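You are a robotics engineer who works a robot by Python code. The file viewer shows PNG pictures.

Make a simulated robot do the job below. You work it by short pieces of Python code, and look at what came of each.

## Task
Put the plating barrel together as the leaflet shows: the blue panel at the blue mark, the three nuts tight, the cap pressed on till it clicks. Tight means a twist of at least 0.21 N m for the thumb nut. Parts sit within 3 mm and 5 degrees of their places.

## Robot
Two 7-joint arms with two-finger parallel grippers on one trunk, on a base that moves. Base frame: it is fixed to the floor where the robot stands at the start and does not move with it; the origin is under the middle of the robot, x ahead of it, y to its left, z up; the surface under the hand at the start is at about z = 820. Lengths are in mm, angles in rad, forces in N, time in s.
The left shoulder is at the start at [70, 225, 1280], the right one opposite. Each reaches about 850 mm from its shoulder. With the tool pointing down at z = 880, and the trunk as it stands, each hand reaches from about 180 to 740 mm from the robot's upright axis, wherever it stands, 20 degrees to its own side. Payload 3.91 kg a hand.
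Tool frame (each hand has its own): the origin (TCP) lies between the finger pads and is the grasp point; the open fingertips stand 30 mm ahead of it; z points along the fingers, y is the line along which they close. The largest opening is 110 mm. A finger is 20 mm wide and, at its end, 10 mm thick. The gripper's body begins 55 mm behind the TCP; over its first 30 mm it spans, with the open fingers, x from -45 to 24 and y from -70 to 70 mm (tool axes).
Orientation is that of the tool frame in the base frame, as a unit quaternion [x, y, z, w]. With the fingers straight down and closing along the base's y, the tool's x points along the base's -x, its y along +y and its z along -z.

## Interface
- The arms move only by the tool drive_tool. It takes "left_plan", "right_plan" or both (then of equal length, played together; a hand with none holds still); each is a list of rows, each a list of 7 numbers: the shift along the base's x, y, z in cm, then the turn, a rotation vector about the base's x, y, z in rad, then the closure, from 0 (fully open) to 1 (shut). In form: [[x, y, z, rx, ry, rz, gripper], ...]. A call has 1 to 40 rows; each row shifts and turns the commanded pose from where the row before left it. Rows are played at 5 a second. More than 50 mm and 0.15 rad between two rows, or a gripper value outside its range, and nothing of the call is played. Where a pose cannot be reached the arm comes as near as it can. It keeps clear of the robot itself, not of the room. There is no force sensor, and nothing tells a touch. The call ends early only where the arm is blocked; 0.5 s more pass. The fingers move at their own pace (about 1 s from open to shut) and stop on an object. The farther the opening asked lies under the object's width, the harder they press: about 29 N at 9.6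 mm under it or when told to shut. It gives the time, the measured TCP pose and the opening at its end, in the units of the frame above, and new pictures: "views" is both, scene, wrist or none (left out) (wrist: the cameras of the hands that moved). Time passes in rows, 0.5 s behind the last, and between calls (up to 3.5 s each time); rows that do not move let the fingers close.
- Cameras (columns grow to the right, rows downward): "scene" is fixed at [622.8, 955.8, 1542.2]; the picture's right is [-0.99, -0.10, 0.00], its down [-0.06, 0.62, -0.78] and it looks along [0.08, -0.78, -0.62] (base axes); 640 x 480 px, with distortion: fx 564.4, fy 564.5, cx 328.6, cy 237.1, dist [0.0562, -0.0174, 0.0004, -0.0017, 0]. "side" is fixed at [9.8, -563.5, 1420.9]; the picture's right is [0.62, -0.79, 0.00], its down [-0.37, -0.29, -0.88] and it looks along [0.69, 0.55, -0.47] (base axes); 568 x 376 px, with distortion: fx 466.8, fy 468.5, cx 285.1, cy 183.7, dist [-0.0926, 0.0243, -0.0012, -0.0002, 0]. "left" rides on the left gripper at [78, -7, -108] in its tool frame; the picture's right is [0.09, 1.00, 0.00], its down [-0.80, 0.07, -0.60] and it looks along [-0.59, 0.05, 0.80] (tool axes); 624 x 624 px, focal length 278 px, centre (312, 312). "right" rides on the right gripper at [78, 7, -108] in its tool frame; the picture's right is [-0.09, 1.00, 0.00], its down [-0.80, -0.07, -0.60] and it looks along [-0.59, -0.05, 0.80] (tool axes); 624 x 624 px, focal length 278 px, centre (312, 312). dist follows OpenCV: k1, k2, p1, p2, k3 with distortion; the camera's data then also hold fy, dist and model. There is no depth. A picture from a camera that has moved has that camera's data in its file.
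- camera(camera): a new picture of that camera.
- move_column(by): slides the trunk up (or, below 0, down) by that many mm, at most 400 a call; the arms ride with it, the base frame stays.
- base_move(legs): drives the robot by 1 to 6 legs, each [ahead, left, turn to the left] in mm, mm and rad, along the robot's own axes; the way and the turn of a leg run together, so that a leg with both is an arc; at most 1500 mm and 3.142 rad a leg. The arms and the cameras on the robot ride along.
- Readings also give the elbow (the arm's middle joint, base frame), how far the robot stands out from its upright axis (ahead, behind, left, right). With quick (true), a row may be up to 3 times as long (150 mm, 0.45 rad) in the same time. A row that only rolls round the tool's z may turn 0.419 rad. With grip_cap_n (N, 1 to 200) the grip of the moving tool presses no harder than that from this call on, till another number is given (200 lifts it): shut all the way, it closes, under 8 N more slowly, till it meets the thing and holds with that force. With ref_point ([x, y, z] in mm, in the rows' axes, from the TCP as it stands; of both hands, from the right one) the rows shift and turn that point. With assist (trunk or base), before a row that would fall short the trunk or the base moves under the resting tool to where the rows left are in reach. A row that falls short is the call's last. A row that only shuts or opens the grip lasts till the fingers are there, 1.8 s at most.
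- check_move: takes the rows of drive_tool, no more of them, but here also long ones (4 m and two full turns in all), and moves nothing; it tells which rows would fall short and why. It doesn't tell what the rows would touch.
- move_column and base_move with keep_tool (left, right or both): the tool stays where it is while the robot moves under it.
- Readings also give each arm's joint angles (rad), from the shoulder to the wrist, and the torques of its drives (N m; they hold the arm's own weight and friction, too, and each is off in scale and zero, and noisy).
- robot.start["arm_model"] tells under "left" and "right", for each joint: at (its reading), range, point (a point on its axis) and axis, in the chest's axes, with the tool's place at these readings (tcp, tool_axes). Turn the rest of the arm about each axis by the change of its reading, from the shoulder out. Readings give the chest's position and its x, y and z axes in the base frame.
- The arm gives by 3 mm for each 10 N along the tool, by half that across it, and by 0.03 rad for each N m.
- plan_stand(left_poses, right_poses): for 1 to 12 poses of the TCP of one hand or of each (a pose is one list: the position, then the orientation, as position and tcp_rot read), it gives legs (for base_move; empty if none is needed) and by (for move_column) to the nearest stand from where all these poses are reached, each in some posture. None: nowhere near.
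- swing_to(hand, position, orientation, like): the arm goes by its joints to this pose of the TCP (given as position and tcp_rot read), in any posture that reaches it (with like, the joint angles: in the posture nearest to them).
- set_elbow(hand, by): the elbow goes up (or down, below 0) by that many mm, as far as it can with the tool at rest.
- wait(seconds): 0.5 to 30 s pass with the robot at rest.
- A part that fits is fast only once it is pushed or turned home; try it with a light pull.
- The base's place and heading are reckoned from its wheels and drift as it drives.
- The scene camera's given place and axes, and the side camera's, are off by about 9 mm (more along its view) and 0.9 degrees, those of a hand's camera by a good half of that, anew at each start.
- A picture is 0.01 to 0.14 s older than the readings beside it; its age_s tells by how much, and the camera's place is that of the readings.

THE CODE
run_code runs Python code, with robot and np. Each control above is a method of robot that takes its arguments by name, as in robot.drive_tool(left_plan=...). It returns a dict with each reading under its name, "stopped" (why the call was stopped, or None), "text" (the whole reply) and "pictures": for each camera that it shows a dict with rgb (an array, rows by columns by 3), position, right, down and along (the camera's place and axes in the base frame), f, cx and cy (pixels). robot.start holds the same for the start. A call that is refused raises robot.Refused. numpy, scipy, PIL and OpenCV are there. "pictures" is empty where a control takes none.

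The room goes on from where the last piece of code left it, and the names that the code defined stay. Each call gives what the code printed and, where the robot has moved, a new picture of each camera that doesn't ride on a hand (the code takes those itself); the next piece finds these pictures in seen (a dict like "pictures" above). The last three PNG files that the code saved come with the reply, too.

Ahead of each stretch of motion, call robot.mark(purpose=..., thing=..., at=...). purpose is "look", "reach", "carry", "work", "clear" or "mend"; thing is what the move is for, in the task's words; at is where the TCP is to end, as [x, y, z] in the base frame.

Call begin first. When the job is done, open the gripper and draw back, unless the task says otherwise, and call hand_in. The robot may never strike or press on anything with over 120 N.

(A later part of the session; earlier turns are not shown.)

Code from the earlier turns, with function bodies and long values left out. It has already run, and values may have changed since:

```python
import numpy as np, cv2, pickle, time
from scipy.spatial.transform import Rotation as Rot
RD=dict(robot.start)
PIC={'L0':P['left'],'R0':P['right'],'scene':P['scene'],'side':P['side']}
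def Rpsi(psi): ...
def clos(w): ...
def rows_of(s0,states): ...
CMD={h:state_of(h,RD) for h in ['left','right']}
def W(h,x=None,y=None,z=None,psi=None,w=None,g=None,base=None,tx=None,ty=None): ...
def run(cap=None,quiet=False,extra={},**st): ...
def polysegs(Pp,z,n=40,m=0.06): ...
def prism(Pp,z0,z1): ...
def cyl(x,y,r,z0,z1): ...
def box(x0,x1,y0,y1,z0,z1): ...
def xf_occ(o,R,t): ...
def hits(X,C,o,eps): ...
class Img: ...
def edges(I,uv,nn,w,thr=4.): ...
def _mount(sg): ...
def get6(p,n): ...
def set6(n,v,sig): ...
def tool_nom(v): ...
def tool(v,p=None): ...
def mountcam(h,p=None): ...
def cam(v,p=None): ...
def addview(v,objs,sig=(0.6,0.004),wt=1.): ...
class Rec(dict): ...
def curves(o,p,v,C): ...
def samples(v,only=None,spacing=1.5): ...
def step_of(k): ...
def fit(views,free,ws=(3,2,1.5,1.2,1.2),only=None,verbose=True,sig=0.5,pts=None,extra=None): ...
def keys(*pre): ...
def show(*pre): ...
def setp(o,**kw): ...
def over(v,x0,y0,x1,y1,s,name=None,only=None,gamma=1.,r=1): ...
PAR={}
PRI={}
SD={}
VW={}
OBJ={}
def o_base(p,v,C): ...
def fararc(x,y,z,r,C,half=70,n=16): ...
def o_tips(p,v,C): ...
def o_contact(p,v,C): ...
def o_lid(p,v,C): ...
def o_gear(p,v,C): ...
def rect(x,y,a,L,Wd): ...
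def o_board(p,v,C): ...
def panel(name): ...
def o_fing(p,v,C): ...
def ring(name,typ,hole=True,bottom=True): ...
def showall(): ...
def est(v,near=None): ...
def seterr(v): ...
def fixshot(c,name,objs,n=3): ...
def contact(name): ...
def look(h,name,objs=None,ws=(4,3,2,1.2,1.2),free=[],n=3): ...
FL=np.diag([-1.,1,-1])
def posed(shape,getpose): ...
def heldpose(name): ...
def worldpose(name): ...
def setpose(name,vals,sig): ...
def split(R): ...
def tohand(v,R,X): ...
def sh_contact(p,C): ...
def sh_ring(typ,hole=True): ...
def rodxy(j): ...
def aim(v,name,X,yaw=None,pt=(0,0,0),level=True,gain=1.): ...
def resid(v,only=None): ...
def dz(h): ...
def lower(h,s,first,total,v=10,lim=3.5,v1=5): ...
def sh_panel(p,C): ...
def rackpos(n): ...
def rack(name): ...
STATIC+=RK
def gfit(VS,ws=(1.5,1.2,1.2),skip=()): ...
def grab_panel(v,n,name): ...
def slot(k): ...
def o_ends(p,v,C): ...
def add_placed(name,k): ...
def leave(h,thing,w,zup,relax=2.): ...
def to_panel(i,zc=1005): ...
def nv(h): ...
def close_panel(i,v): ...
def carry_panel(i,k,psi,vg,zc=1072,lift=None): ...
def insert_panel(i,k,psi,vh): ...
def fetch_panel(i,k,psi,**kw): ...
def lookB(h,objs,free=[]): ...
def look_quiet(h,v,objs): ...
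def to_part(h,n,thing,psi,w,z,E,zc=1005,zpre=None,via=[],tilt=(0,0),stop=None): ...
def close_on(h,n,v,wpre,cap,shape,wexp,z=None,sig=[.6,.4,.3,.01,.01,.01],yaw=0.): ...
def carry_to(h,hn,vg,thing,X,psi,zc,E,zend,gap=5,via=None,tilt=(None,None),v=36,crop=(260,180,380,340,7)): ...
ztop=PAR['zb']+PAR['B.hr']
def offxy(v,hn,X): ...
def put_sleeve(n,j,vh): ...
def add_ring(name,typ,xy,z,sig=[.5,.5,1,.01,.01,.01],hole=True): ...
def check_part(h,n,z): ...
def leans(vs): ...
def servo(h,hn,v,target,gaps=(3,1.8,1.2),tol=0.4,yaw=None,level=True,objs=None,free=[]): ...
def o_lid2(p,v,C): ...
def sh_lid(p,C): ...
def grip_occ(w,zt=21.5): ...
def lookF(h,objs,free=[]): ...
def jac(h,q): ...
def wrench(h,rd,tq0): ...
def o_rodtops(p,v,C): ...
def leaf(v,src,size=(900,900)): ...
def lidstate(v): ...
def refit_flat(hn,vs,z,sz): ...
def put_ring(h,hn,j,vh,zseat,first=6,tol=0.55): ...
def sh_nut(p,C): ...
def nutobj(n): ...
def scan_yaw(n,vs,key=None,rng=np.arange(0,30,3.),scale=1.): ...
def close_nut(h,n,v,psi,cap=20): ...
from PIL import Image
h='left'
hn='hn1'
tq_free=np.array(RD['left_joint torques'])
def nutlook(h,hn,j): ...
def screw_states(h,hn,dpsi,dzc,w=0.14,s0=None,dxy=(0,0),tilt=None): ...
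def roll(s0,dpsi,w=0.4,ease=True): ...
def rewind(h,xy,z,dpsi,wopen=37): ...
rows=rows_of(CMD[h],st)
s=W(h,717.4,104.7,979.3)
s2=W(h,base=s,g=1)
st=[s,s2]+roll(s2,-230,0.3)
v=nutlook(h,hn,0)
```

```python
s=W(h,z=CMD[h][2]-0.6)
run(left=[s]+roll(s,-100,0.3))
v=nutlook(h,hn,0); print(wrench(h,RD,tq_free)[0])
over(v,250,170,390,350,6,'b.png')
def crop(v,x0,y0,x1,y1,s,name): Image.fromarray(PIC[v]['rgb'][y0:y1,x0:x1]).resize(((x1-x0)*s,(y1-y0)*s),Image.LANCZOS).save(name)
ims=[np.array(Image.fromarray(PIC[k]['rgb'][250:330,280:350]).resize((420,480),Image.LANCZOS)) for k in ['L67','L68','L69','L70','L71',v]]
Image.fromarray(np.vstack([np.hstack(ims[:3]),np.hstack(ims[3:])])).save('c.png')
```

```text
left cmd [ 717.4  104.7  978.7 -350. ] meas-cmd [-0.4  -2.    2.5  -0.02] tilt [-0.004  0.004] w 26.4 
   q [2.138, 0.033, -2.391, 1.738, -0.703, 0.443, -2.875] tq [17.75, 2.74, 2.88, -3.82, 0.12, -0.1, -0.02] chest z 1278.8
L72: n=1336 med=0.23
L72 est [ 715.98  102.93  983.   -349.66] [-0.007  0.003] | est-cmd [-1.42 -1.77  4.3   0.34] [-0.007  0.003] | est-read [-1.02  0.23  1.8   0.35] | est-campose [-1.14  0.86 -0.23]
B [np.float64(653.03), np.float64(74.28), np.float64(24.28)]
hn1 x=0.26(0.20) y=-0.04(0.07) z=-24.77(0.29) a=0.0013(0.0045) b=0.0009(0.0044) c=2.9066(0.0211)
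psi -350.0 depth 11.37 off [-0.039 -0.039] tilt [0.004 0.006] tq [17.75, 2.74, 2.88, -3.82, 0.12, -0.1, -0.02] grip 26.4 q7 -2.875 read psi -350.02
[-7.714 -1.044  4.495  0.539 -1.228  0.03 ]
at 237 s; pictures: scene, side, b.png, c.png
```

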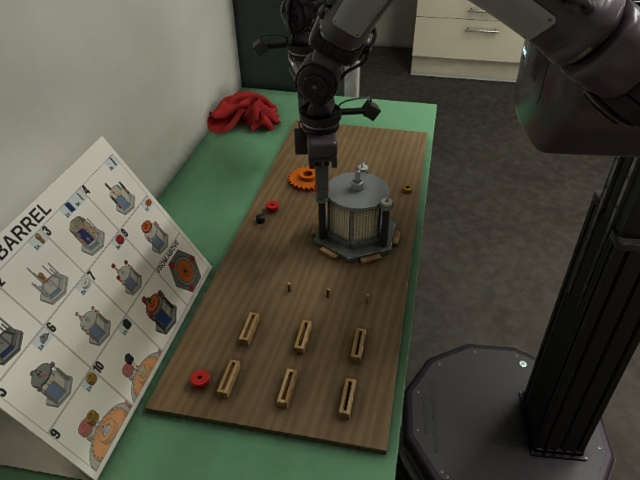

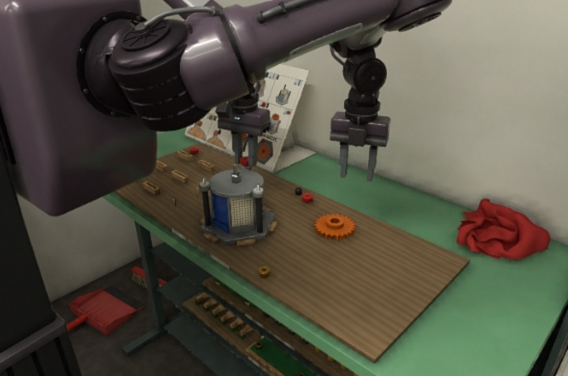

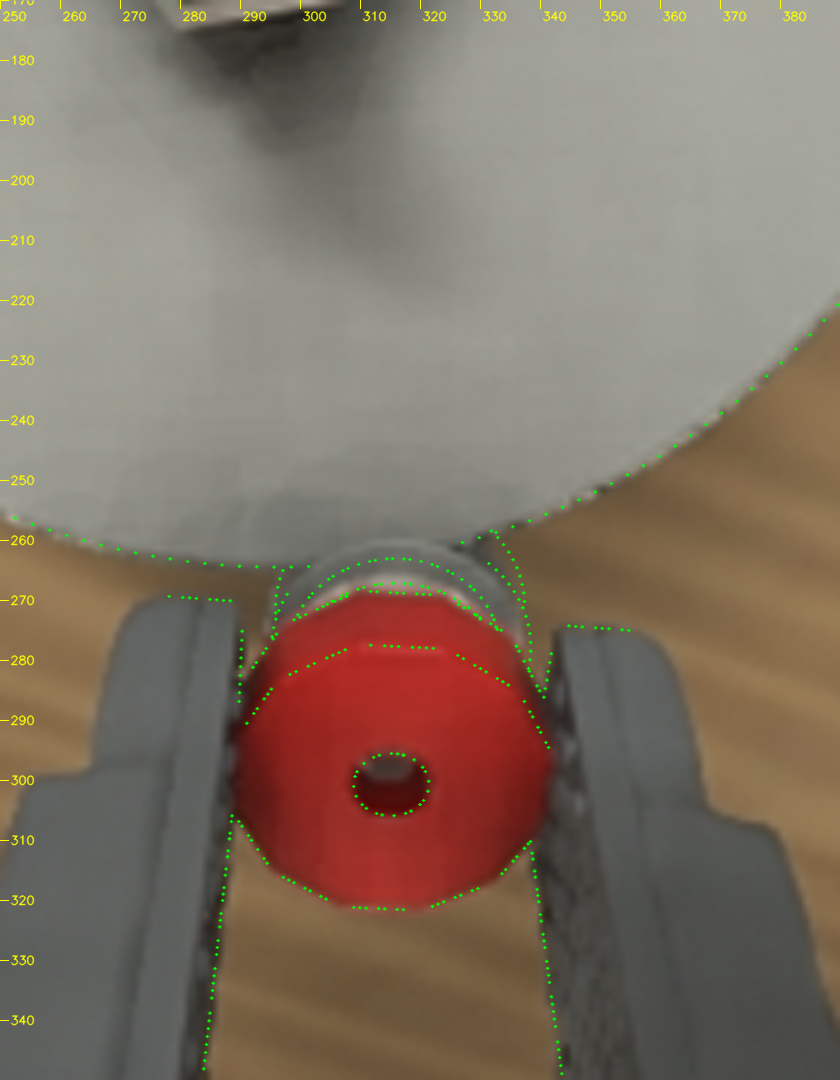

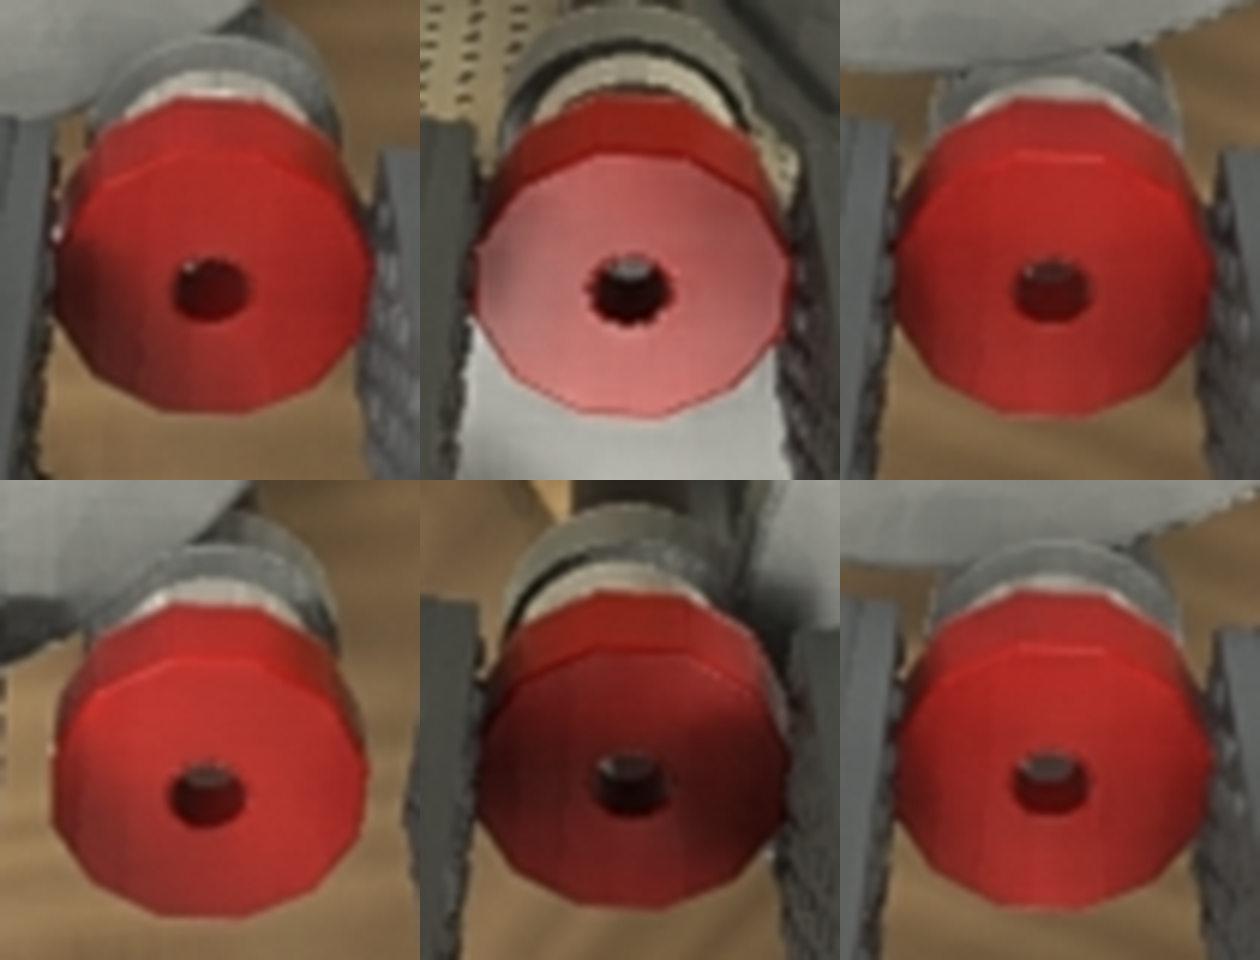

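```python
st=rewind(h,(717.3,104.7),978.0,330)
s2=W(h,base=st[-1],g=1)
run(left=st+[s2]+roll(s2,-210,0.3))
PRI.update({hn+'.x':(0,1.5),hn+'.z':(PAR[hn+'.z'],1.5),hn+'.c':(PAR[hn+'.c'],0.2)})
v=nutlook(h,hn,0); print(wrench(h,RD,tq_free)[0])
over(v,250,170,390,350,6,'b.png')
```

```text
left cmd [ 717.3  104.7  978.  -230. ] meas-cmd [-1.2  -2.3   1.8  -0.06] tilt [ 0.001 -0.003] w 25.2 
   q [2.037, 0.112, -2.26, 1.719, -0.885, 0.365, -0.869] tq [21.48, 2.66, 4.89, -4.17, -0.28, -0.2, 0.08] chest z 1280.8
L73: n=1565 med=0.32
L73 est [ 716.23  102.32  982.09 -230.14] [-0.    -0.006] | est-cmd [-1.07 -2.38  4.09 -0.14] [-0.    -0.006] | est-read [ 0.13 -0.08  2.29 -0.08] | est-campose [-0.03  0.44  0.57]
B [np.float64(653.16), np.float64(74.21), np.float64(24.36)]
hn1 x=0.49(0.23) y=-0.05(0.08) z=-23.82(0.33) a=0.0008(0.0046) b=0.0003(0.0043) c=2.9727(0.0224)
psi -230.0 depth 11.32 off [0.108 0.027] tilt [-0.006  0.001] tq [21.48, 2.66, 4.89, -4.17, -0.28, -0.2, 0.08] grip 25.2 q7 -0.869 read psi -230.05
[-4.44  -0.15  -5.175 -0.191 -0.484 -0.08 ]
at 247 s; pictures: scene, side, b.png
```

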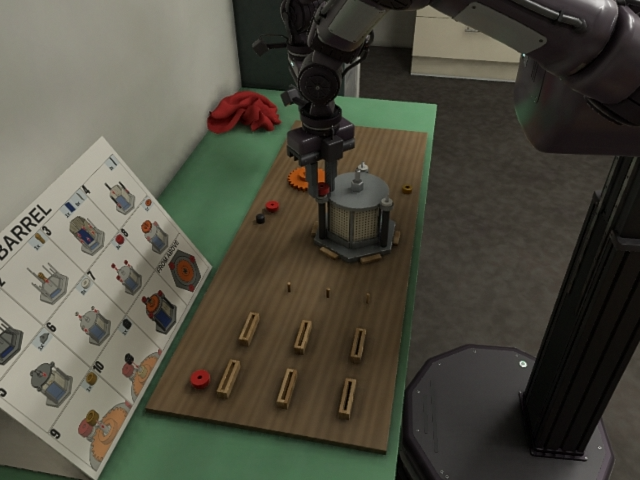

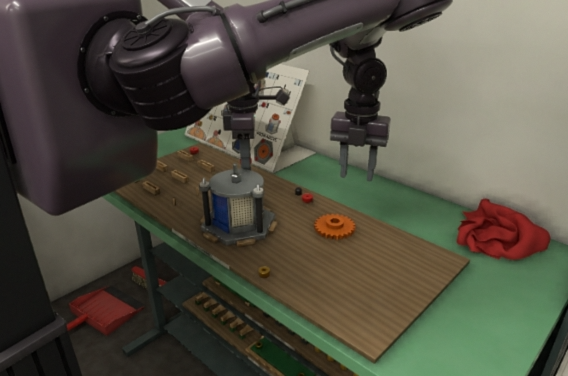

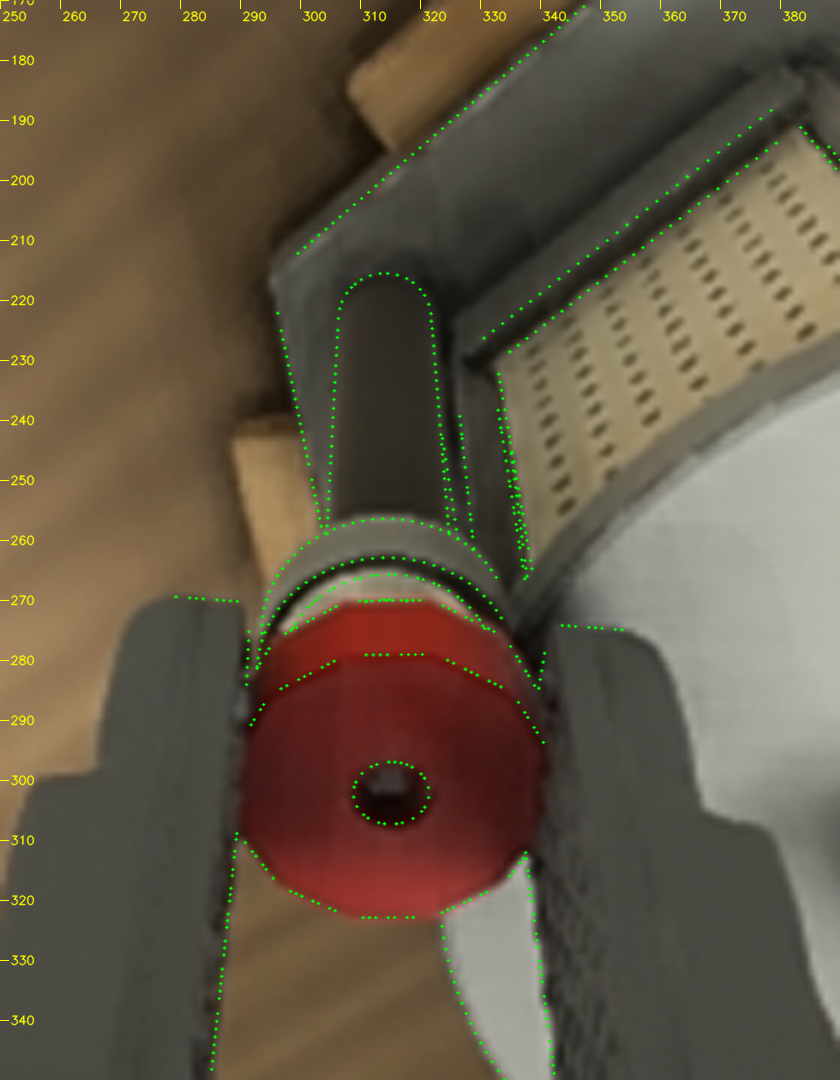

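```python
def holeprof(v,hn):
    im=PIC[v]['rgb'].astype(float); R,t=heldpose(hn)(PAR,v)
    return im
run(left=roll(CMD[h],-10,0.09,ease=False))
PRI.update({hn+'.c':(PAR[hn+'.c'],0.2)})
v=nutlook(h,hn,0); print(wrench(h,RD,tq_free)[0])
over(v,250,170,390,350,6,'b.png')
for k in ['L67','L68','L69','L71','L72','L73',v]:
    im=PIC[k]['rgb'].astype(float); print(k,'G',im[290:312,314:317,1].mean(1).round(0).astype(int)); print('    R',im[290:312,314:317,0].mean(1).round(0).astype(int))
```

```text
left cmd [ 717.3  104.7  978.  -240. ] meas-cmd [-1.2  -1.9   1.7   0.15] tilt [ 0.002 -0.001] w 25.2 
   q [2.054, 0.099, -2.285, 1.723, -0.853, 0.38, -1.03] tq [21.06, 2.65, 4.44, -4.8, 0.05, -0.06, 0.01] chest z 1280.9
L74: n=1509 med=0.29
L74 est [ 716.    102.31  982.03 -239.22] [ 0.001 -0.004] | est-cmd [-1.3  -2.39  4.03  0.78] [ 0.001 -0.004] | est-read [-0.1  -0.49  2.33  0.62] | est-campose [-0.18  0.33 -0.15]
B [np.float64(653.23), np.float64(74.31), np.float64(24.4)]
hn1 x=0.53(0.23) y=-0.01(0.08) z=-23.95(0.33) a=0.0004(0.0046) b=0.0011(0.0045) c=2.9733(0.0233)
psi -240.0 depth 11.52 off [0.42 0.1 ] tilt [-0.004 -0.   ] tq [21.06, 2.65, 4.44, -4.8, 0.05, -0.06, 0.01] grip 25.2 q7 -1.03 read psi -239.85
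[-7.563  0.85  -3.178 -0.136 -1.203 -0.008]
L67 G [51 55 54 29 16 18 16 15 14 14 14 13 10 24 55 52 49 48 48 47 48 48]
    R [165 163 145  95  65  63  65  68  70  71  73  76  81 109 154 155 151 148 145 144 142 141]
L68 G [100 101  77  80  91  94  49  12   9   9   9  10   4  20  82 128 123 118 116 116 117 117]
    R [179 178 143 121 109 105  59  26  26  27  30  33  37  69 148 203 200 197 196 196 197 196]
L69 G [45 45 44 42 32 34 33 21 16 16 16 16 13 21 53 49 45 46 46 47 48 48]
    R [165 158 139 108  75  67  72  70  73  75  76  77  81 104 152 158 155 155 155 156 156 158]
L71 G [29 29 28 28 30 39 29 29 31 27 11  6  8  8  6  5 23 38 37 36 36 36]
    R [105 103  97  92  84  78  54  45  46  41  24  19  21  23  27  41  76 101 103 104 103 103]
L72 G [46 46 47 48 49 57 49 51 53 50 27 15 15 15 11 20 50 50 46 46 47 47]
    R [169 167 166 162 144 120  82  69  70  77  71  71  77  79  81 101 144 153 152 153 155 157]
L73 G [33 35 37 38 39 42 42 37 46 49 51 50 19  6  8  9  5 10 34 48 47 47]
    R [101 101 102 102 102 101  91  69  63  60  61  60  30  17  21  25  31  51  90 111 114 117]
L74 G [25 24 26 28 28 29 33 37 43 45 46 47 17  4  6  6  3  6 27 36 34 32]
    R [88 84 81 80 77 75 69 60 57 55 57 57 27 15 18 21 28 43 74 89 90 91]
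at 247 s; pictures: scene, side, b.png
```

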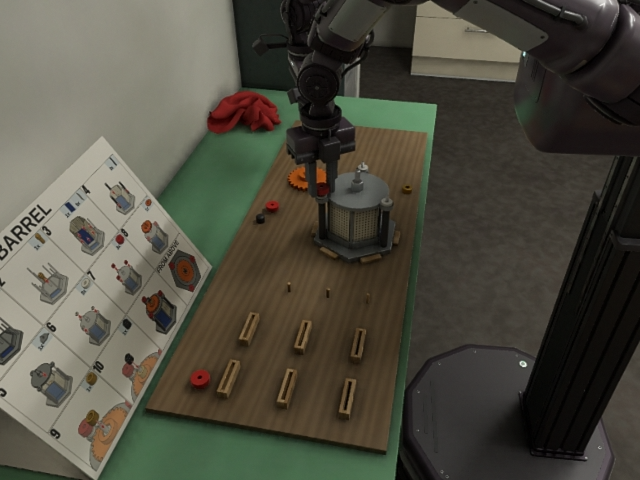

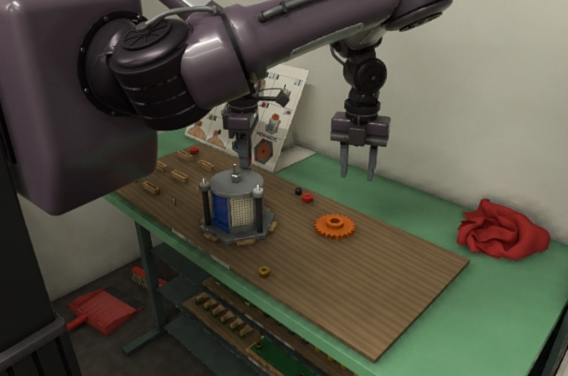

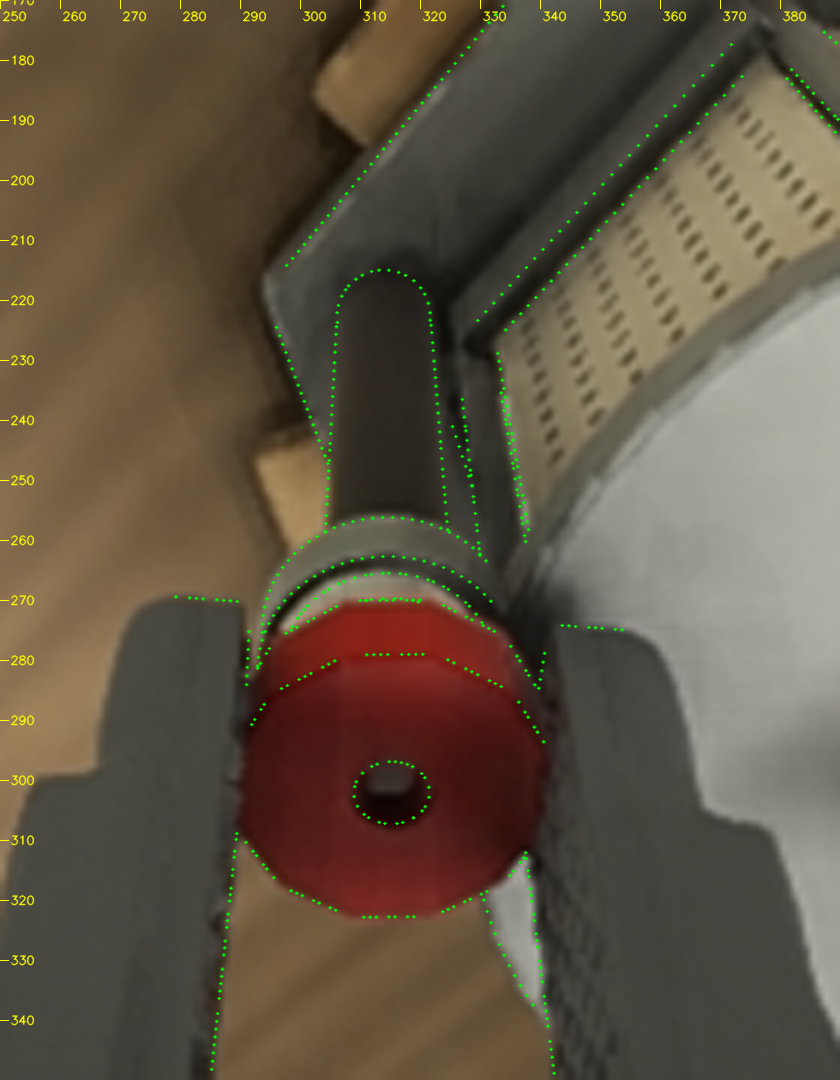

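```python
def onrod(name,j):
    def gp(p,v):
        a=np.radians(p['B.yaw']+120*j)
        return Rot.from_euler('z',p[name+'.c']).as_matrix(), np.array([p['B.x']+p['B.Rr']*np.cos(a),p['B.y']+p['B.Rr']*np.sin(a),p['zb']+p[name+'.z']])
    return gp
print(worldpose('pW0')(PAR,v)[1])
def nut_on_rod(v,j,hn,zguess=None,show_=False):
    """height of the nut with its axis on the rod's; returns depth, world yaw"""
    name='rn'; OBJ[name]=posed(sh_nut,onrod(name,j))
    objs=list(VW[v]['objs']); 
    if hn in objs:
        R,t=heldpose(hn)(PAR,v); c=np.arctan2(R[1,0],R[0,0])
    else: c=PAR.get('rn.c',0.)
    PAR['rn.z']=(ztop-11 if zguess is None else zguess)-PAR['zb']; PRI['rn.z']=(PAR['rn.z'],3); PAR['rn.c']=c; PRI['rn.c']=(c,0.2)
    VW[v]['objs']=[o for o in objs if o!=hn]+[name]
    for k,s in (('B.x',.4),('B.y',.4),('B.yaw',.3)): PRI[k]=(PAR[k],s)
    fit([v],keys(v)+['B.x','B.y','B.yaw','rn.z','rn.c'],ws=(2,1.5,1.2,1.2),verbose=False)
    if show_: over(v,250,170,390,350,6,'b.png')
    VW[v]['objs']=objs
    return ztop-PAR['zb']-PAR['rn.z'],SD['rn.z'],np.degrees(PAR['rn.c'])%30,PAR['B.x'],PAR['B.y'],PAR['B.yaw']
Bsave={k:PAR[k] for k in('B.x','B.y','B.yaw')}
for k,a in zip(['L65','L66','L67','L68','L69','L71','L72','L73','L74'],[0,0,0,130,338,568,668,878,888]):
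    print(k,a,np.round(nut_on_rod(k,0,hn,zguess=ztop-{'L65':4.5,'L66':8}.get(k,10.3)),2))
PAR.update(Bsave)
```

```text
[715.71  103.184 951.492]
L65 0 [  3.99   0.17   3.55 652.63  74.29  24.74]
L66 0 [  7.79   0.16   3.31 652.67  74.29  24.67]
L67 0 [  8.87   0.16   3.81 652.61  74.37  24.7 ]
L68 130 [  9.03   0.14  21.05 653.03  74.06  24.77]
L69 338 [ 10.27   0.17  27.81 652.76  74.28  24.5 ]
L71 568 [ 10.55   0.13   6.81 653.09  74.12  24.28]
L72 668 [ 11.23   0.17  26.71 653.02  74.32  24.28]
L73 878 [ 11.32   0.14   0.04 653.14  74.18  24.39]
L74 888 [ 11.38   0.13  21.53 653.17  74.25  24.45]
at 247 s; pictures: none, as the robot has not moved
```

```python
run(left=roll(CMD[h],-110,0.3),quiet=True); print(RD['left_joint torques'],RD['left_grip_width'])
PRI.update({hn+'.c':(PAR[hn+'.c'],0.2)}); v=nutlook(h,hn,0); print(np.round(nut_on_rod(v,0,hn,ztop-11.6,True),2))
if RD['left_joint torques'][6]>-0.1 and abs(PAR[hn+'.c']-2.973)<0.04:
    st=rewind(h,(717.3,104.7),977.4,330)
    s2=W(h,base=st[-1],g=1)
    run(left=st+[s2]+roll(s2,-165,0.3))
    PRI.update({hn+'.x':(0,1.5),hn+'.z':(PAR[hn+'.z'],1.5),hn+'.c':(PAR[hn+'.c'],0.2)})
    v=nutlook(h,hn,0); print(np.round(nut_on_rod(v,0,hn,ztop-12,True),2))
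```

```text
[22.27, 3.83, 3.71, -6.33, 0.0, -0.73, -0.02] 25.2
L75: n=1340 med=0.21
L75 est [ 715.6   102.79  981.74 -349.33] [-0.002  0.005] | est-cmd [-1.7  -1.91  3.74  0.67] [-0.002  0.005] | est-read [-0.3   0.49  1.74  0.81] | est-campose [-2.21  0.2   0.23]
B [np.float64(653.02), np.float64(74.31), np.float64(24.34)]
hn1 x=0.86(0.21) y=-0.02(0.08) z=-24.39(0.30) a=0.0008(0.0045) b=-0.0014(0.0044) c=2.9837(0.0215)
psi -350.0 depth 12.25 off [-0.235 -0.041] tilt [0.004 0.001] tq [22.27, 3.83, 3.71, -6.33, 0.0, -0.73, -0.02] grip 25.2 q7 -2.882 read psi -350.13
[ 12.03   0.17   1.56 653.09  74.34  24.26]
left cmd [ 717.3  104.7  977.4 -185. ] meas-cmd [-0.7 -2.2  4.4 -0.5] tilt [0.004 0.002] w 26.9 
   q [2.023, 0.119, -2.244, 1.712, -0.911, 0.361, -0.105] tq [19.24, 3.27, 3.65, -4.62, -0.15, -0.63, -0.03] chest z 1280.7
L76: n=1555 med=0.30
L76 est [ 715.01  102.93  982.93 -185.28] [ 0.006 -0.005] | est-cmd [-2.29 -1.77  5.53 -0.28] [ 0.006 -0.005] | est-read [-1.59  0.43  1.13  0.22] | est-campose [0.41 0.45 0.09]
B [np.float64(653.06), np.float64(74.24), np.float64(24.3)]
hn1 x=-0.11(0.25) y=0.19(0.09) z=-26.19(0.36) a=-0.0023(0.0045) b=0.0065(0.0044) c=2.9737(0.0234)
psi -185.0 depth 12.86 off [ 0.915 -0.164] tilt [-0.012 -0.007] tq [19.24, 3.27, 3.65, -4.62, -0.15, -0.63, -0.03] grip 26.9 q7 -0.105 read psi -185.5
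[ 11.78   0.13  15.75 653.07  74.2   24.46]
at 257 s; pictures: scene, side, b.png
```

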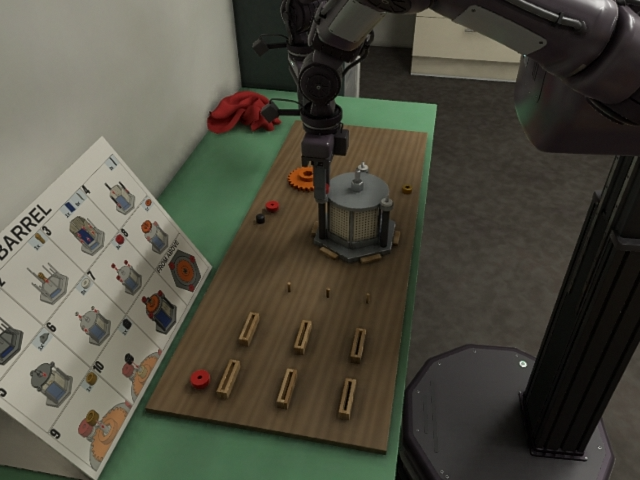

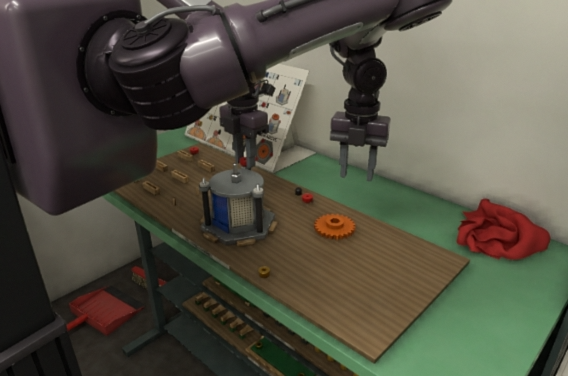

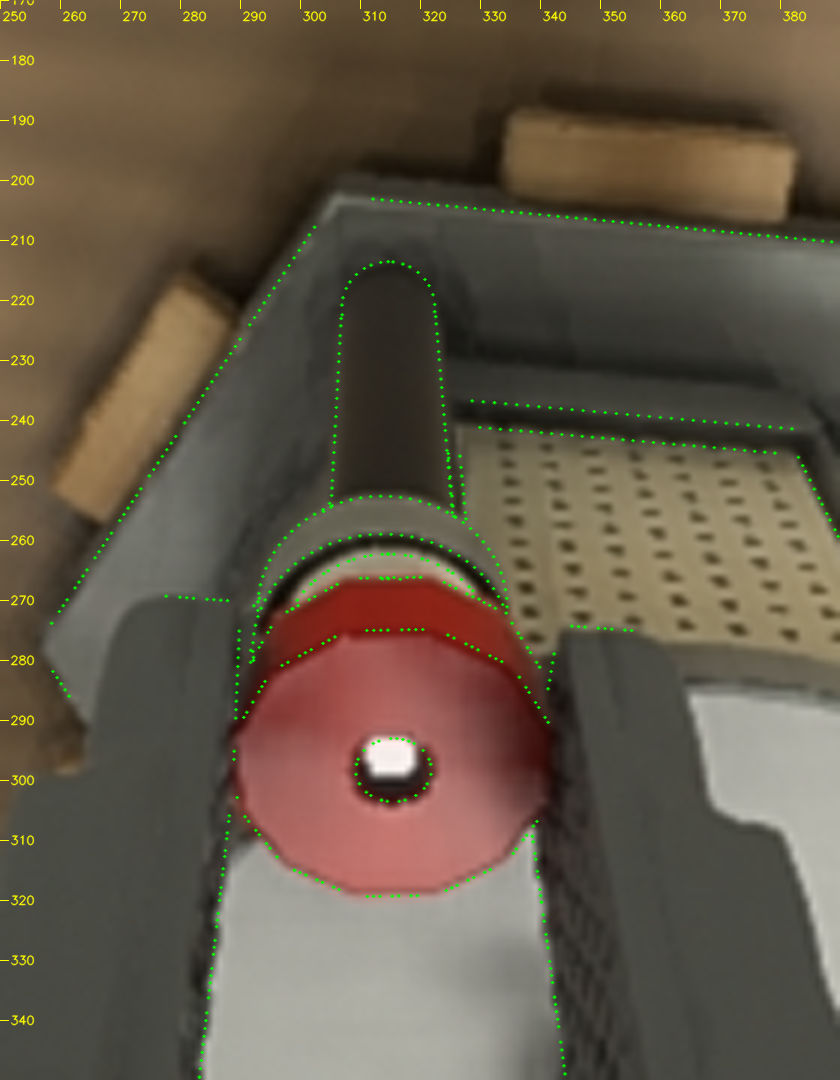

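```python
def nutyaw(h,hn):
    v=nv(h); look_quiet(h,v,STATIC+[hn]); c0=PAR[hn+'.c']
    PRI.update({hn+'.c':(c0,0.3),hn+'.x':(PAR[hn+'.x'],.5),hn+'.z':(PAR[hn+'.z'],.5)})
    best=None
    for d in np.radians([0,7.5,15,-7.5]):
        PAR[hn+'.c']=c0+d; c,S=samples(v,[hn]); off,g,ok=edges(VW[v]['I'],S[hn]['uv'],S[hn]['nn'],1.5); sc=np.mean(np.minimum(np.abs(off[ok]),1))
        if best is None or sc<best[0]: best=(sc,c0+d)
    PAR[hn+'.c']=best[1]; PRI[hn+'.c']=(best[1],0.3)
    fit([v],keys(v)+keys(hn),ws=(2,1.2,1.2),verbose=False)
    return v,np.degrees(PAR[hn+'.c']-c0)
def turn_until(h,hn,j,steps,w=0.25,tq0=0.,lim=0.12):
    for d in steps:
        run(quiet=True,**{h:roll(CMD[h],d,w,ease=False)}); v,lag=nutyaw(h,hn); tq=RD[h+'_joint torques'][6]-tq0
        print('psi',round(CMD[h][3],1),'tq7',round(tq,2),'lag',round(lag,1),'grip',RD[h+'_grip_width'],'q7',RD[h+'_joint angles'][6],'depth..',np.round(nut_on_rod(v,j,hn,ztop-12.3,True),2))
        if abs(tq)>lim or abs(lag)>2.5: return v,True
    return v,False
v,hit=turn_until(h,hn,0,[-55,-55,-55])
```

```text
psi -240.0 tq7 0.1 lag 2.5 grip 26.9 q7 -1.056 depth.. [ 12.28   0.13  22.25 652.98  74.26  24.22]
psi -295.0 tq7 0.0 lag -0.4 grip 26.9 q7 -2.014 depth.. [ 13.1    0.16  27.99 652.98  74.33  24.1 ]
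psi -350.0 tq7 0.07 lag 0.6 grip 26.9 q7 -2.901 depth.. [ 13.73   0.19   3.04 653.61  74.65  23.85]
at 261 s; pictures: scene, side, b.png
```

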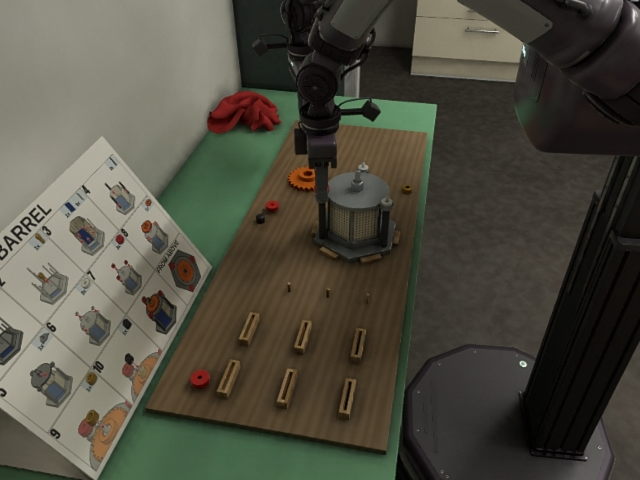

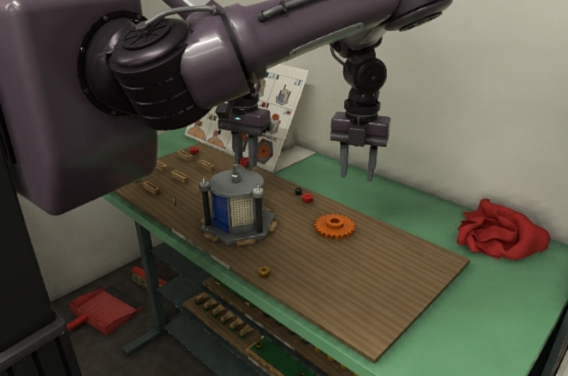

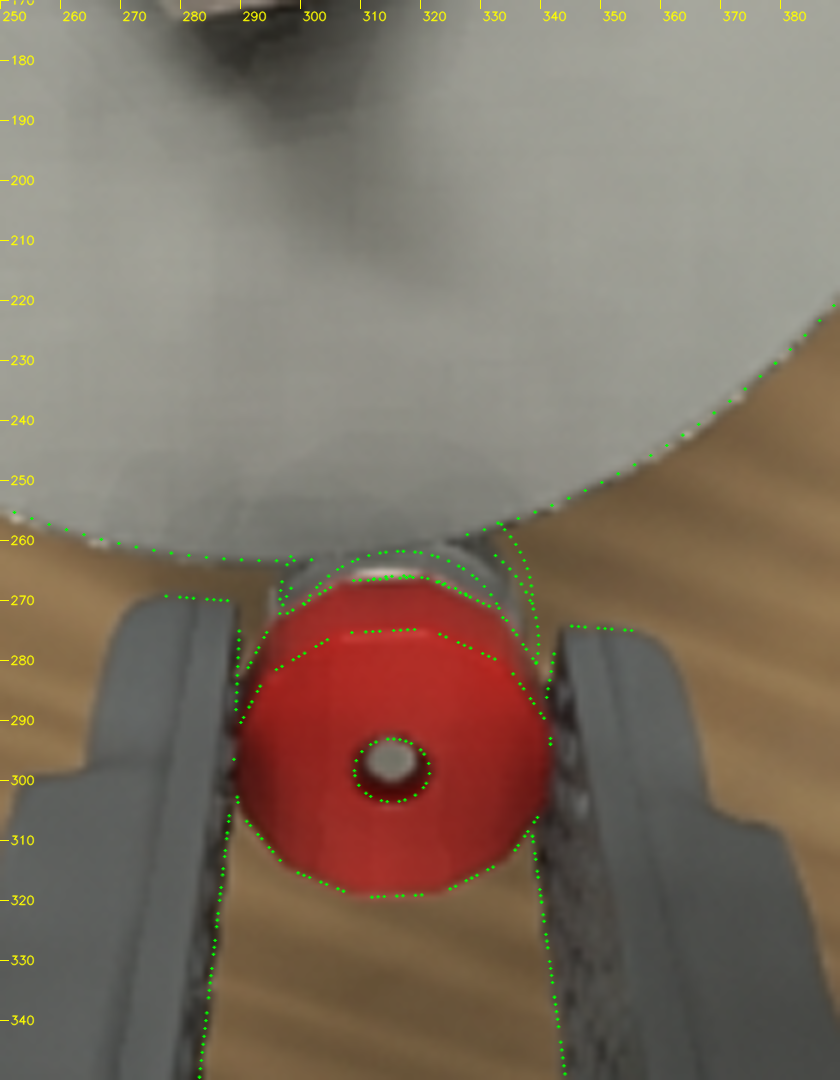

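```python
BREF=(652.85,74.12,24.8)
def withB(name):
    wp=worldpose(name)
    def gp(p,v):
        R,t=wp(p,v); Rz=Rot.from_euler('z',p['B.yaw']-BREF[2],degrees=True).as_matrix()
        return Rz@R, Rz@(t-np.array([BREF[0],BREF[1],0]))+np.array([p['B.x'],p['B.y'],0])
    return gp
for n in STATIC:
    if n[0] in 'pQ' and n!='pK':
        f=OBJ[n]; cl=dict(zip(f.__code__.co_freevars,[c.cell_contents for c in f.__closure__])); print(n,list(cl),end='; ')
        OBJ[n]=posed(cl['shape'],withB(n))
print(STATIC)
for k,a in zip(['L65','L66','L67','L68','L69','L71','L72','L73','L74','L75','L76','L77','L78','L79'],[0,0,0,130,338,568,668,878,888,998,1163,1218,1273,1328]):
    for rep in range(2): r=nut_on_rod(k,0,hn,zguess=ztop-{'L65':4.5,'L66':8}.get(k,9+a/360))
    print(k,a,np.round(r,2))
nut_on_rod(v,0,hn,ztop-12.8,True); over(v,0,0,624,420,2,'a.png')
```

```text
Q2 ['getpose', 'shape']; Q4 ['getpose', 'shape']; Q5 ['getpose', 'shape']; Q3 ['getpose', 'shape']; Q0 ['getpose', 'shape']; Q1 ['getpose', 'shape']; pS0 ['getpose', 'shape']; pS2 ['getpose', 'shape']; pS1 ['getpose', 'shape']; pD ['getpose', 'shape']; pW2 ['getpose', 'shape']; pW1 ['getpose', 'shape']; pW0 ['getpose', 'shape']; ['base', 'tips', 'n2', 'n3', 'collar', 'cap', 'G', 'T', 'k1', 'k2', 'k3', 'k4', 'k5', 'k6', 'Q2', 'Q4', 'Q5', 'Q3', 'Q0', 'Q1', 'pS0', 'pS2', 'pS1', 'pD', 'pW2', 'pW1', 'pW0']
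L65 0 [  4.58   0.1    4.33 652.9   73.88  24.79]
L66 0 [  8.23   0.1    3.56 652.93  73.98  24.76]
L67 0 [  9.78   0.1    4.26 653.    73.93  24.66]
L68 130 [  9.49   0.13  21.44 653.3   73.98  24.59]
L69 338 [ 10.43   0.09  28.06 653.07  73.46  24.66]
L71 568 [ 10.96   0.11   6.55 653.52  73.96  24.34]
L72 668 [ 11.19   0.09  26.68 653.08  73.37  24.51]
L73 878 [ 11.7    0.1    0.29 652.82  73.55  24.4 ]
L74 888 [ 11.99   0.1   21.4  653.63  74.    24.53]
L75 998 [ 12.13   0.09   1.8  653.15  73.67  24.45]
L76 1163 [ 12.33   0.11  16.03 653.06  73.87  24.48]
L77 1218 [ 12.84   0.11  22.19 653.5   73.73  24.33]
L78 1273 [ 12.75   0.1   27.28 653.02  73.71  24.09]
L79 1328 [ 12.88   0.09   3.   652.74  72.97  24.12]
at 261 s; pictures: b.png, a.png
```

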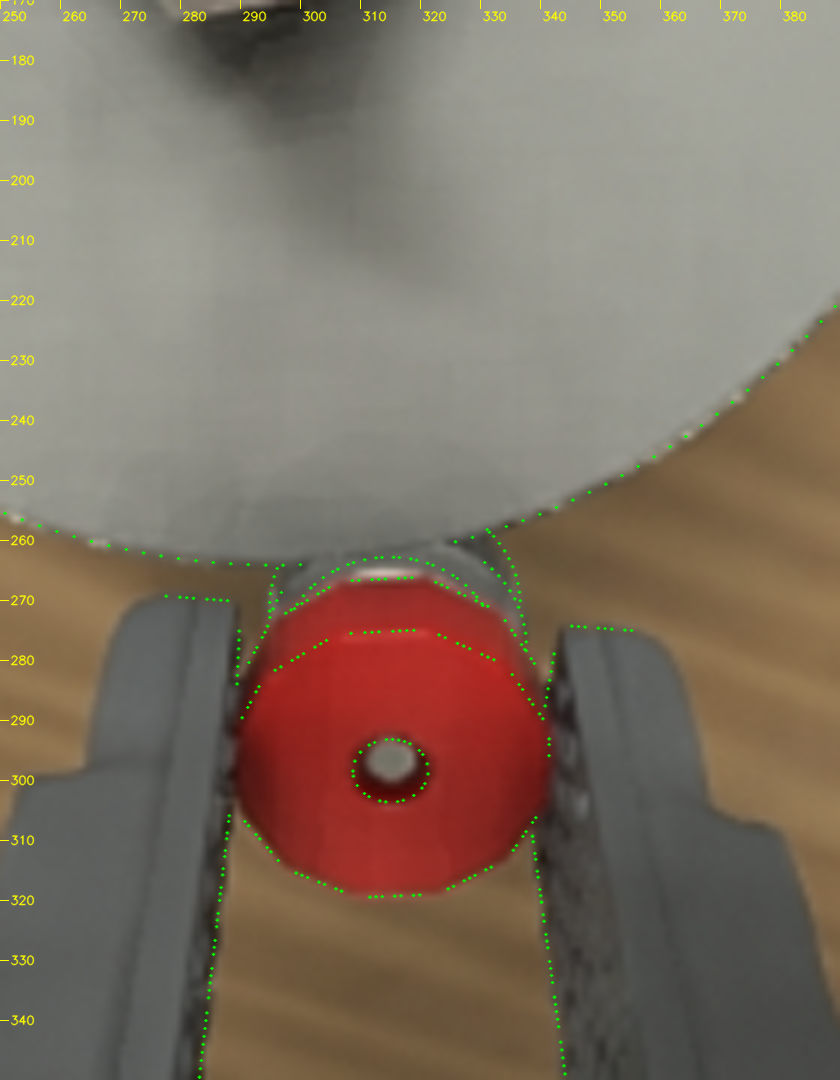

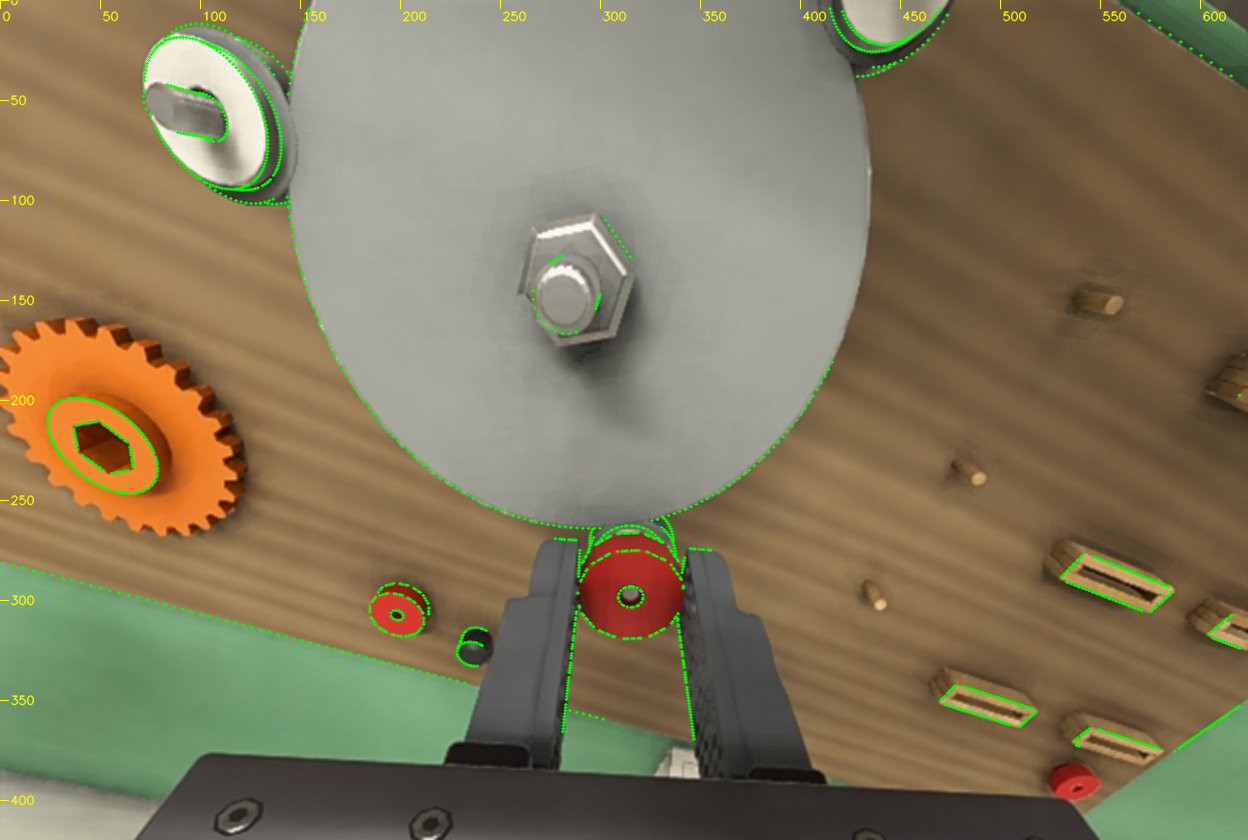

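```python
st=rewind(h,(717.3,103.5),977.2,337)
s2=W(h,base=st[-1],g=1)
run(left=st+[s2]+roll(s2,-40,0.25,ease=False),cap=22)
PRI.update({hn+'.x':(0,1.5),hn+'.z':(PAR[hn+'.z'],1.5),hn+'.c':(2.907,0.2)}); PAR[hn+'.c']=2.907
v,lag=nutyaw(h,hn); print('lag',lag,np.round(nut_on_rod(v,0,hn,ztop-13,True),2)); show(hn)
if abs(lag)<3 and abs(RD['left_joint torques'][6])<0.12: v,hit=turn_until(h,hn,0,[-35]*8)
```

```text
left cmd [717.3 103.5 977.2 -53. ] meas-cmd [ 0.   -1.6   4.9  -0.13] tilt [0.001 0.002] w 26.1 
   q [1.831, 0.223, -1.997, 1.656, -1.185, 0.222, 2.065] tq [18.32, 1.04, 4.3, -1.78, -0.08, 0.05, 0.02] chest z 1278.2
lag 9.49875922942412 [ 13.41   0.1   23.84 653.07  73.41  23.96]
hn1 x=-0.85(0.20) y=-0.19(0.09) z=-26.33(0.29) a=0.0021(0.0047) b=0.0025(0.0044) c=3.0728(0.0269)
at 267 s; pictures: scene, side, b.png
```

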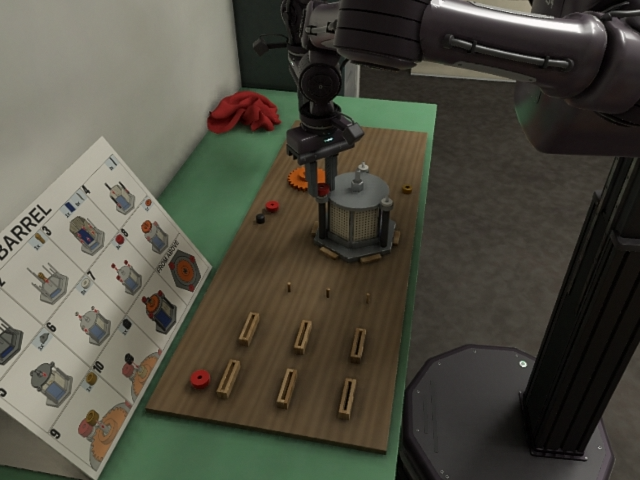

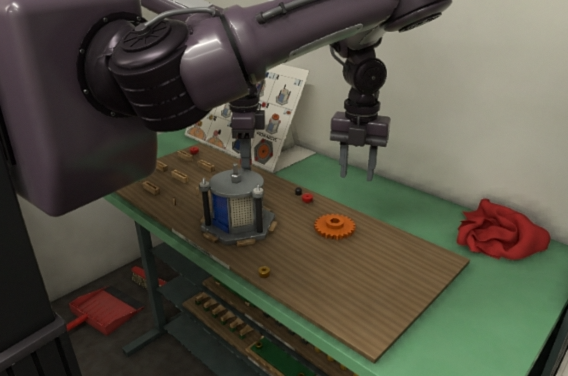

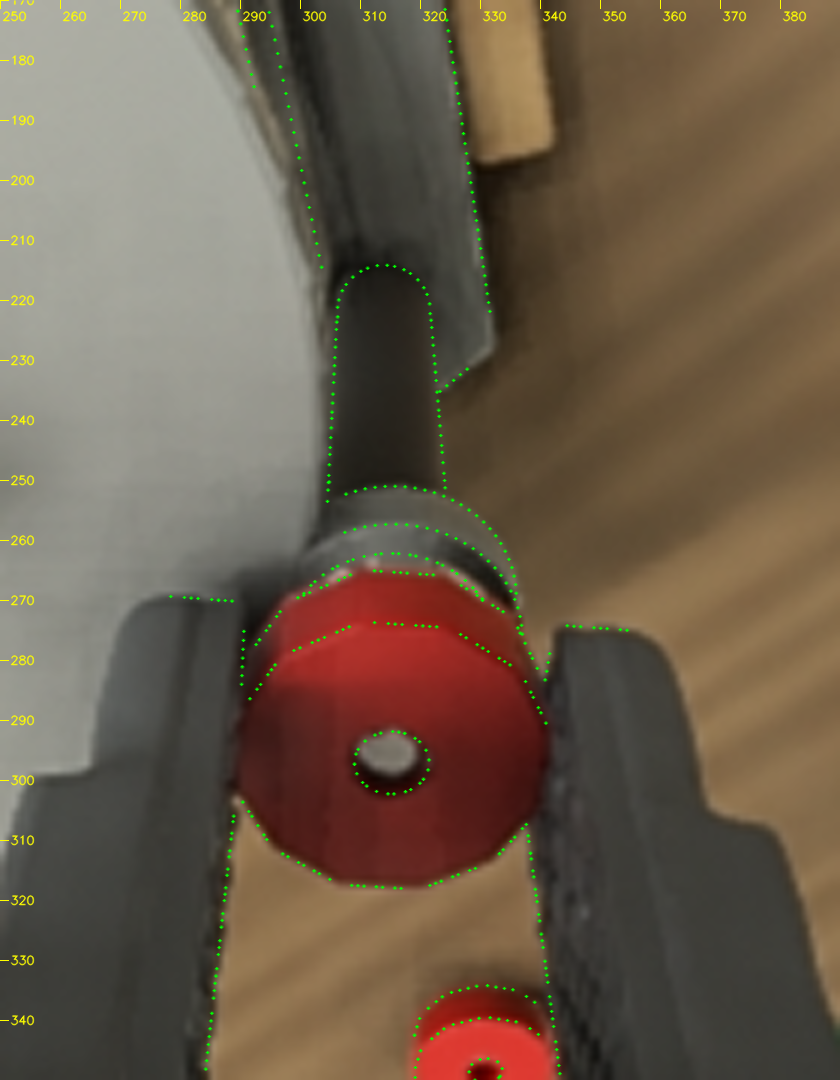

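```python
def nutscan(v,j,depth,name='rn',pic=True):
    OBJ[name]=posed(sh_nut,onrod(name,j)); objs=[o for o in VW[v]['objs'] if not o.startswith('hn') and o!=name]; VW[v]['objs']=objs+[name]
    PAR[name+'.z']=ztop-depth-PAR['zb']; PRI[name+'.z']=(PAR[name+'.z'],1.5); PAR.setdefault(name+'.c',0.); PRI[name+'.c']=(PAR[name+'.c'],1)
    for k,s in (('B.x',.5),('B.y',.5),('B.yaw',.4)): PRI[k]=(PAR[k],s)
    fit([v],keys(v)+['B.x','B.y','B.yaw',name+'.z'],ws=(2.5,1.5,1.2),verbose=False)
    sc=[]; cs=np.radians(np.arange(0,30,2.))
    for c in cs:
        PAR[name+'.c']=c; _,S=samples(v,[name]); off,g,ok=edges(VW[v]['I'],S[name]['uv'],S[name]['nn'],1.5); sc.append(np.mean(np.minimum(np.abs(off[ok]),1)**2))
    PAR[name+'.c']=cs[np.argmin(sc)]; PRI[name+'.c']=(PAR[name+'.c'],0.2)
    fit([v],keys(v)+['B.x','B.y','B.yaw',name+'.z',name+'.c'],ws=(1.5,1.2,1.2),verbose=False)
    if pic: over(v,265,230,365,335,8,'b.png')
    yaw=np.degrees(PAR[name+'.c']); e=est(v); lag=(yaw-e[3]-16.6+15)%30-15
    return dict(depth=round(ztop-PAR['zb']-PAR[name+'.z'],2),yaw=round(yaw%30,1),lag=round(lag,1),off=(rodxy(j)-e[:2]).round(1),B=np.round([PAR['B.x'],PAR['B.y'],PAR['B.yaw']],2),sc=(round(min(sc),2),round(max(sc),2)))
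def nutview(h,j,depth):
    v=nv(h); look_quiet(h,v,STATIC); r=nutscan(v,j,depth); seterr(v) if False else None
    print(v,'psi',round(CMD[h][3],1),'tq7',RD[h+'_joint torques'][6],'grip',RD[h+'_grip_width'],'q7',RD[h+'_joint angles'][6],r); return v,r
for k in ['L77','L79',v]: print(k,nutscan(k,0,12.9))
def turn_until(h,j,steps,w=0.25,tq0=0.,lim=0.12,laglim=3.5,depth=13):
    for d in steps:
        run(quiet=True,**{h:roll(CMD[h],d,w,ease=False)}); v,r=nutview(h,j,depth); tq=RD[h+'_joint torques'][6]-tq0
        if abs(tq)>lim or abs(r['lag'])>laglim: return v,True
    return v,False
v,hit=turn_until(h,0,[-40]*7)
```

```text
L77 {'depth': np.float64(12.82), 'yaw': np.float64(22.2), 'lag': np.float64(5.9), 'off': array([ 0.4, -0.6]), 'B': array([653.48,  73.7 ,  24.33]), 'sc': (np.float64(0.18), np.float64(0.29))}
L79 {'depth': np.float64(13.46), 'yaw': np.float64(3.2), 'lag': np.float64(6.6), 'off': array([-0.2, -0.1]), 'B': array([653.27,  73.34,  24.39]), 'sc': (np.float64(0.18), np.float64(0.28))}
L80 {'depth': np.float64(13.43), 'yaw': np.float64(23.7), 'lag': np.float64(-1.3), 'off': array([-0.5,  0.4]), 'B': array([653.2 ,  73.49,  23.94]), 'sc': (np.float64(0.21), np.float64(0.28))}
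L81 psi -93.0 tq7 0.0 grip 26.1 q7 1.407 {'depth': np.float64(13.55), 'yaw': np.float64(13.7), 'lag': np.float64(-0.9), 'off': array([-0. ,  0.5]), 'B': array([653.18,  74.64,  23.71]), 'sc': (np.float64(0.17), np.float64(0.25))}
L82 psi -133.0 tq7 -0.14 grip 26.1 q7 0.785 {'depth': np.float64(13.13), 'yaw': np.float64(2.2), 'lag': np.float64(-1.3), 'off': array([0.4, 0.5]), 'B': array([653.12,  74.09,  23.75]), 'sc': (np.float64(0.31), np.float64(0.34))}
at 269 s; pictures: scene, side, b.png
```

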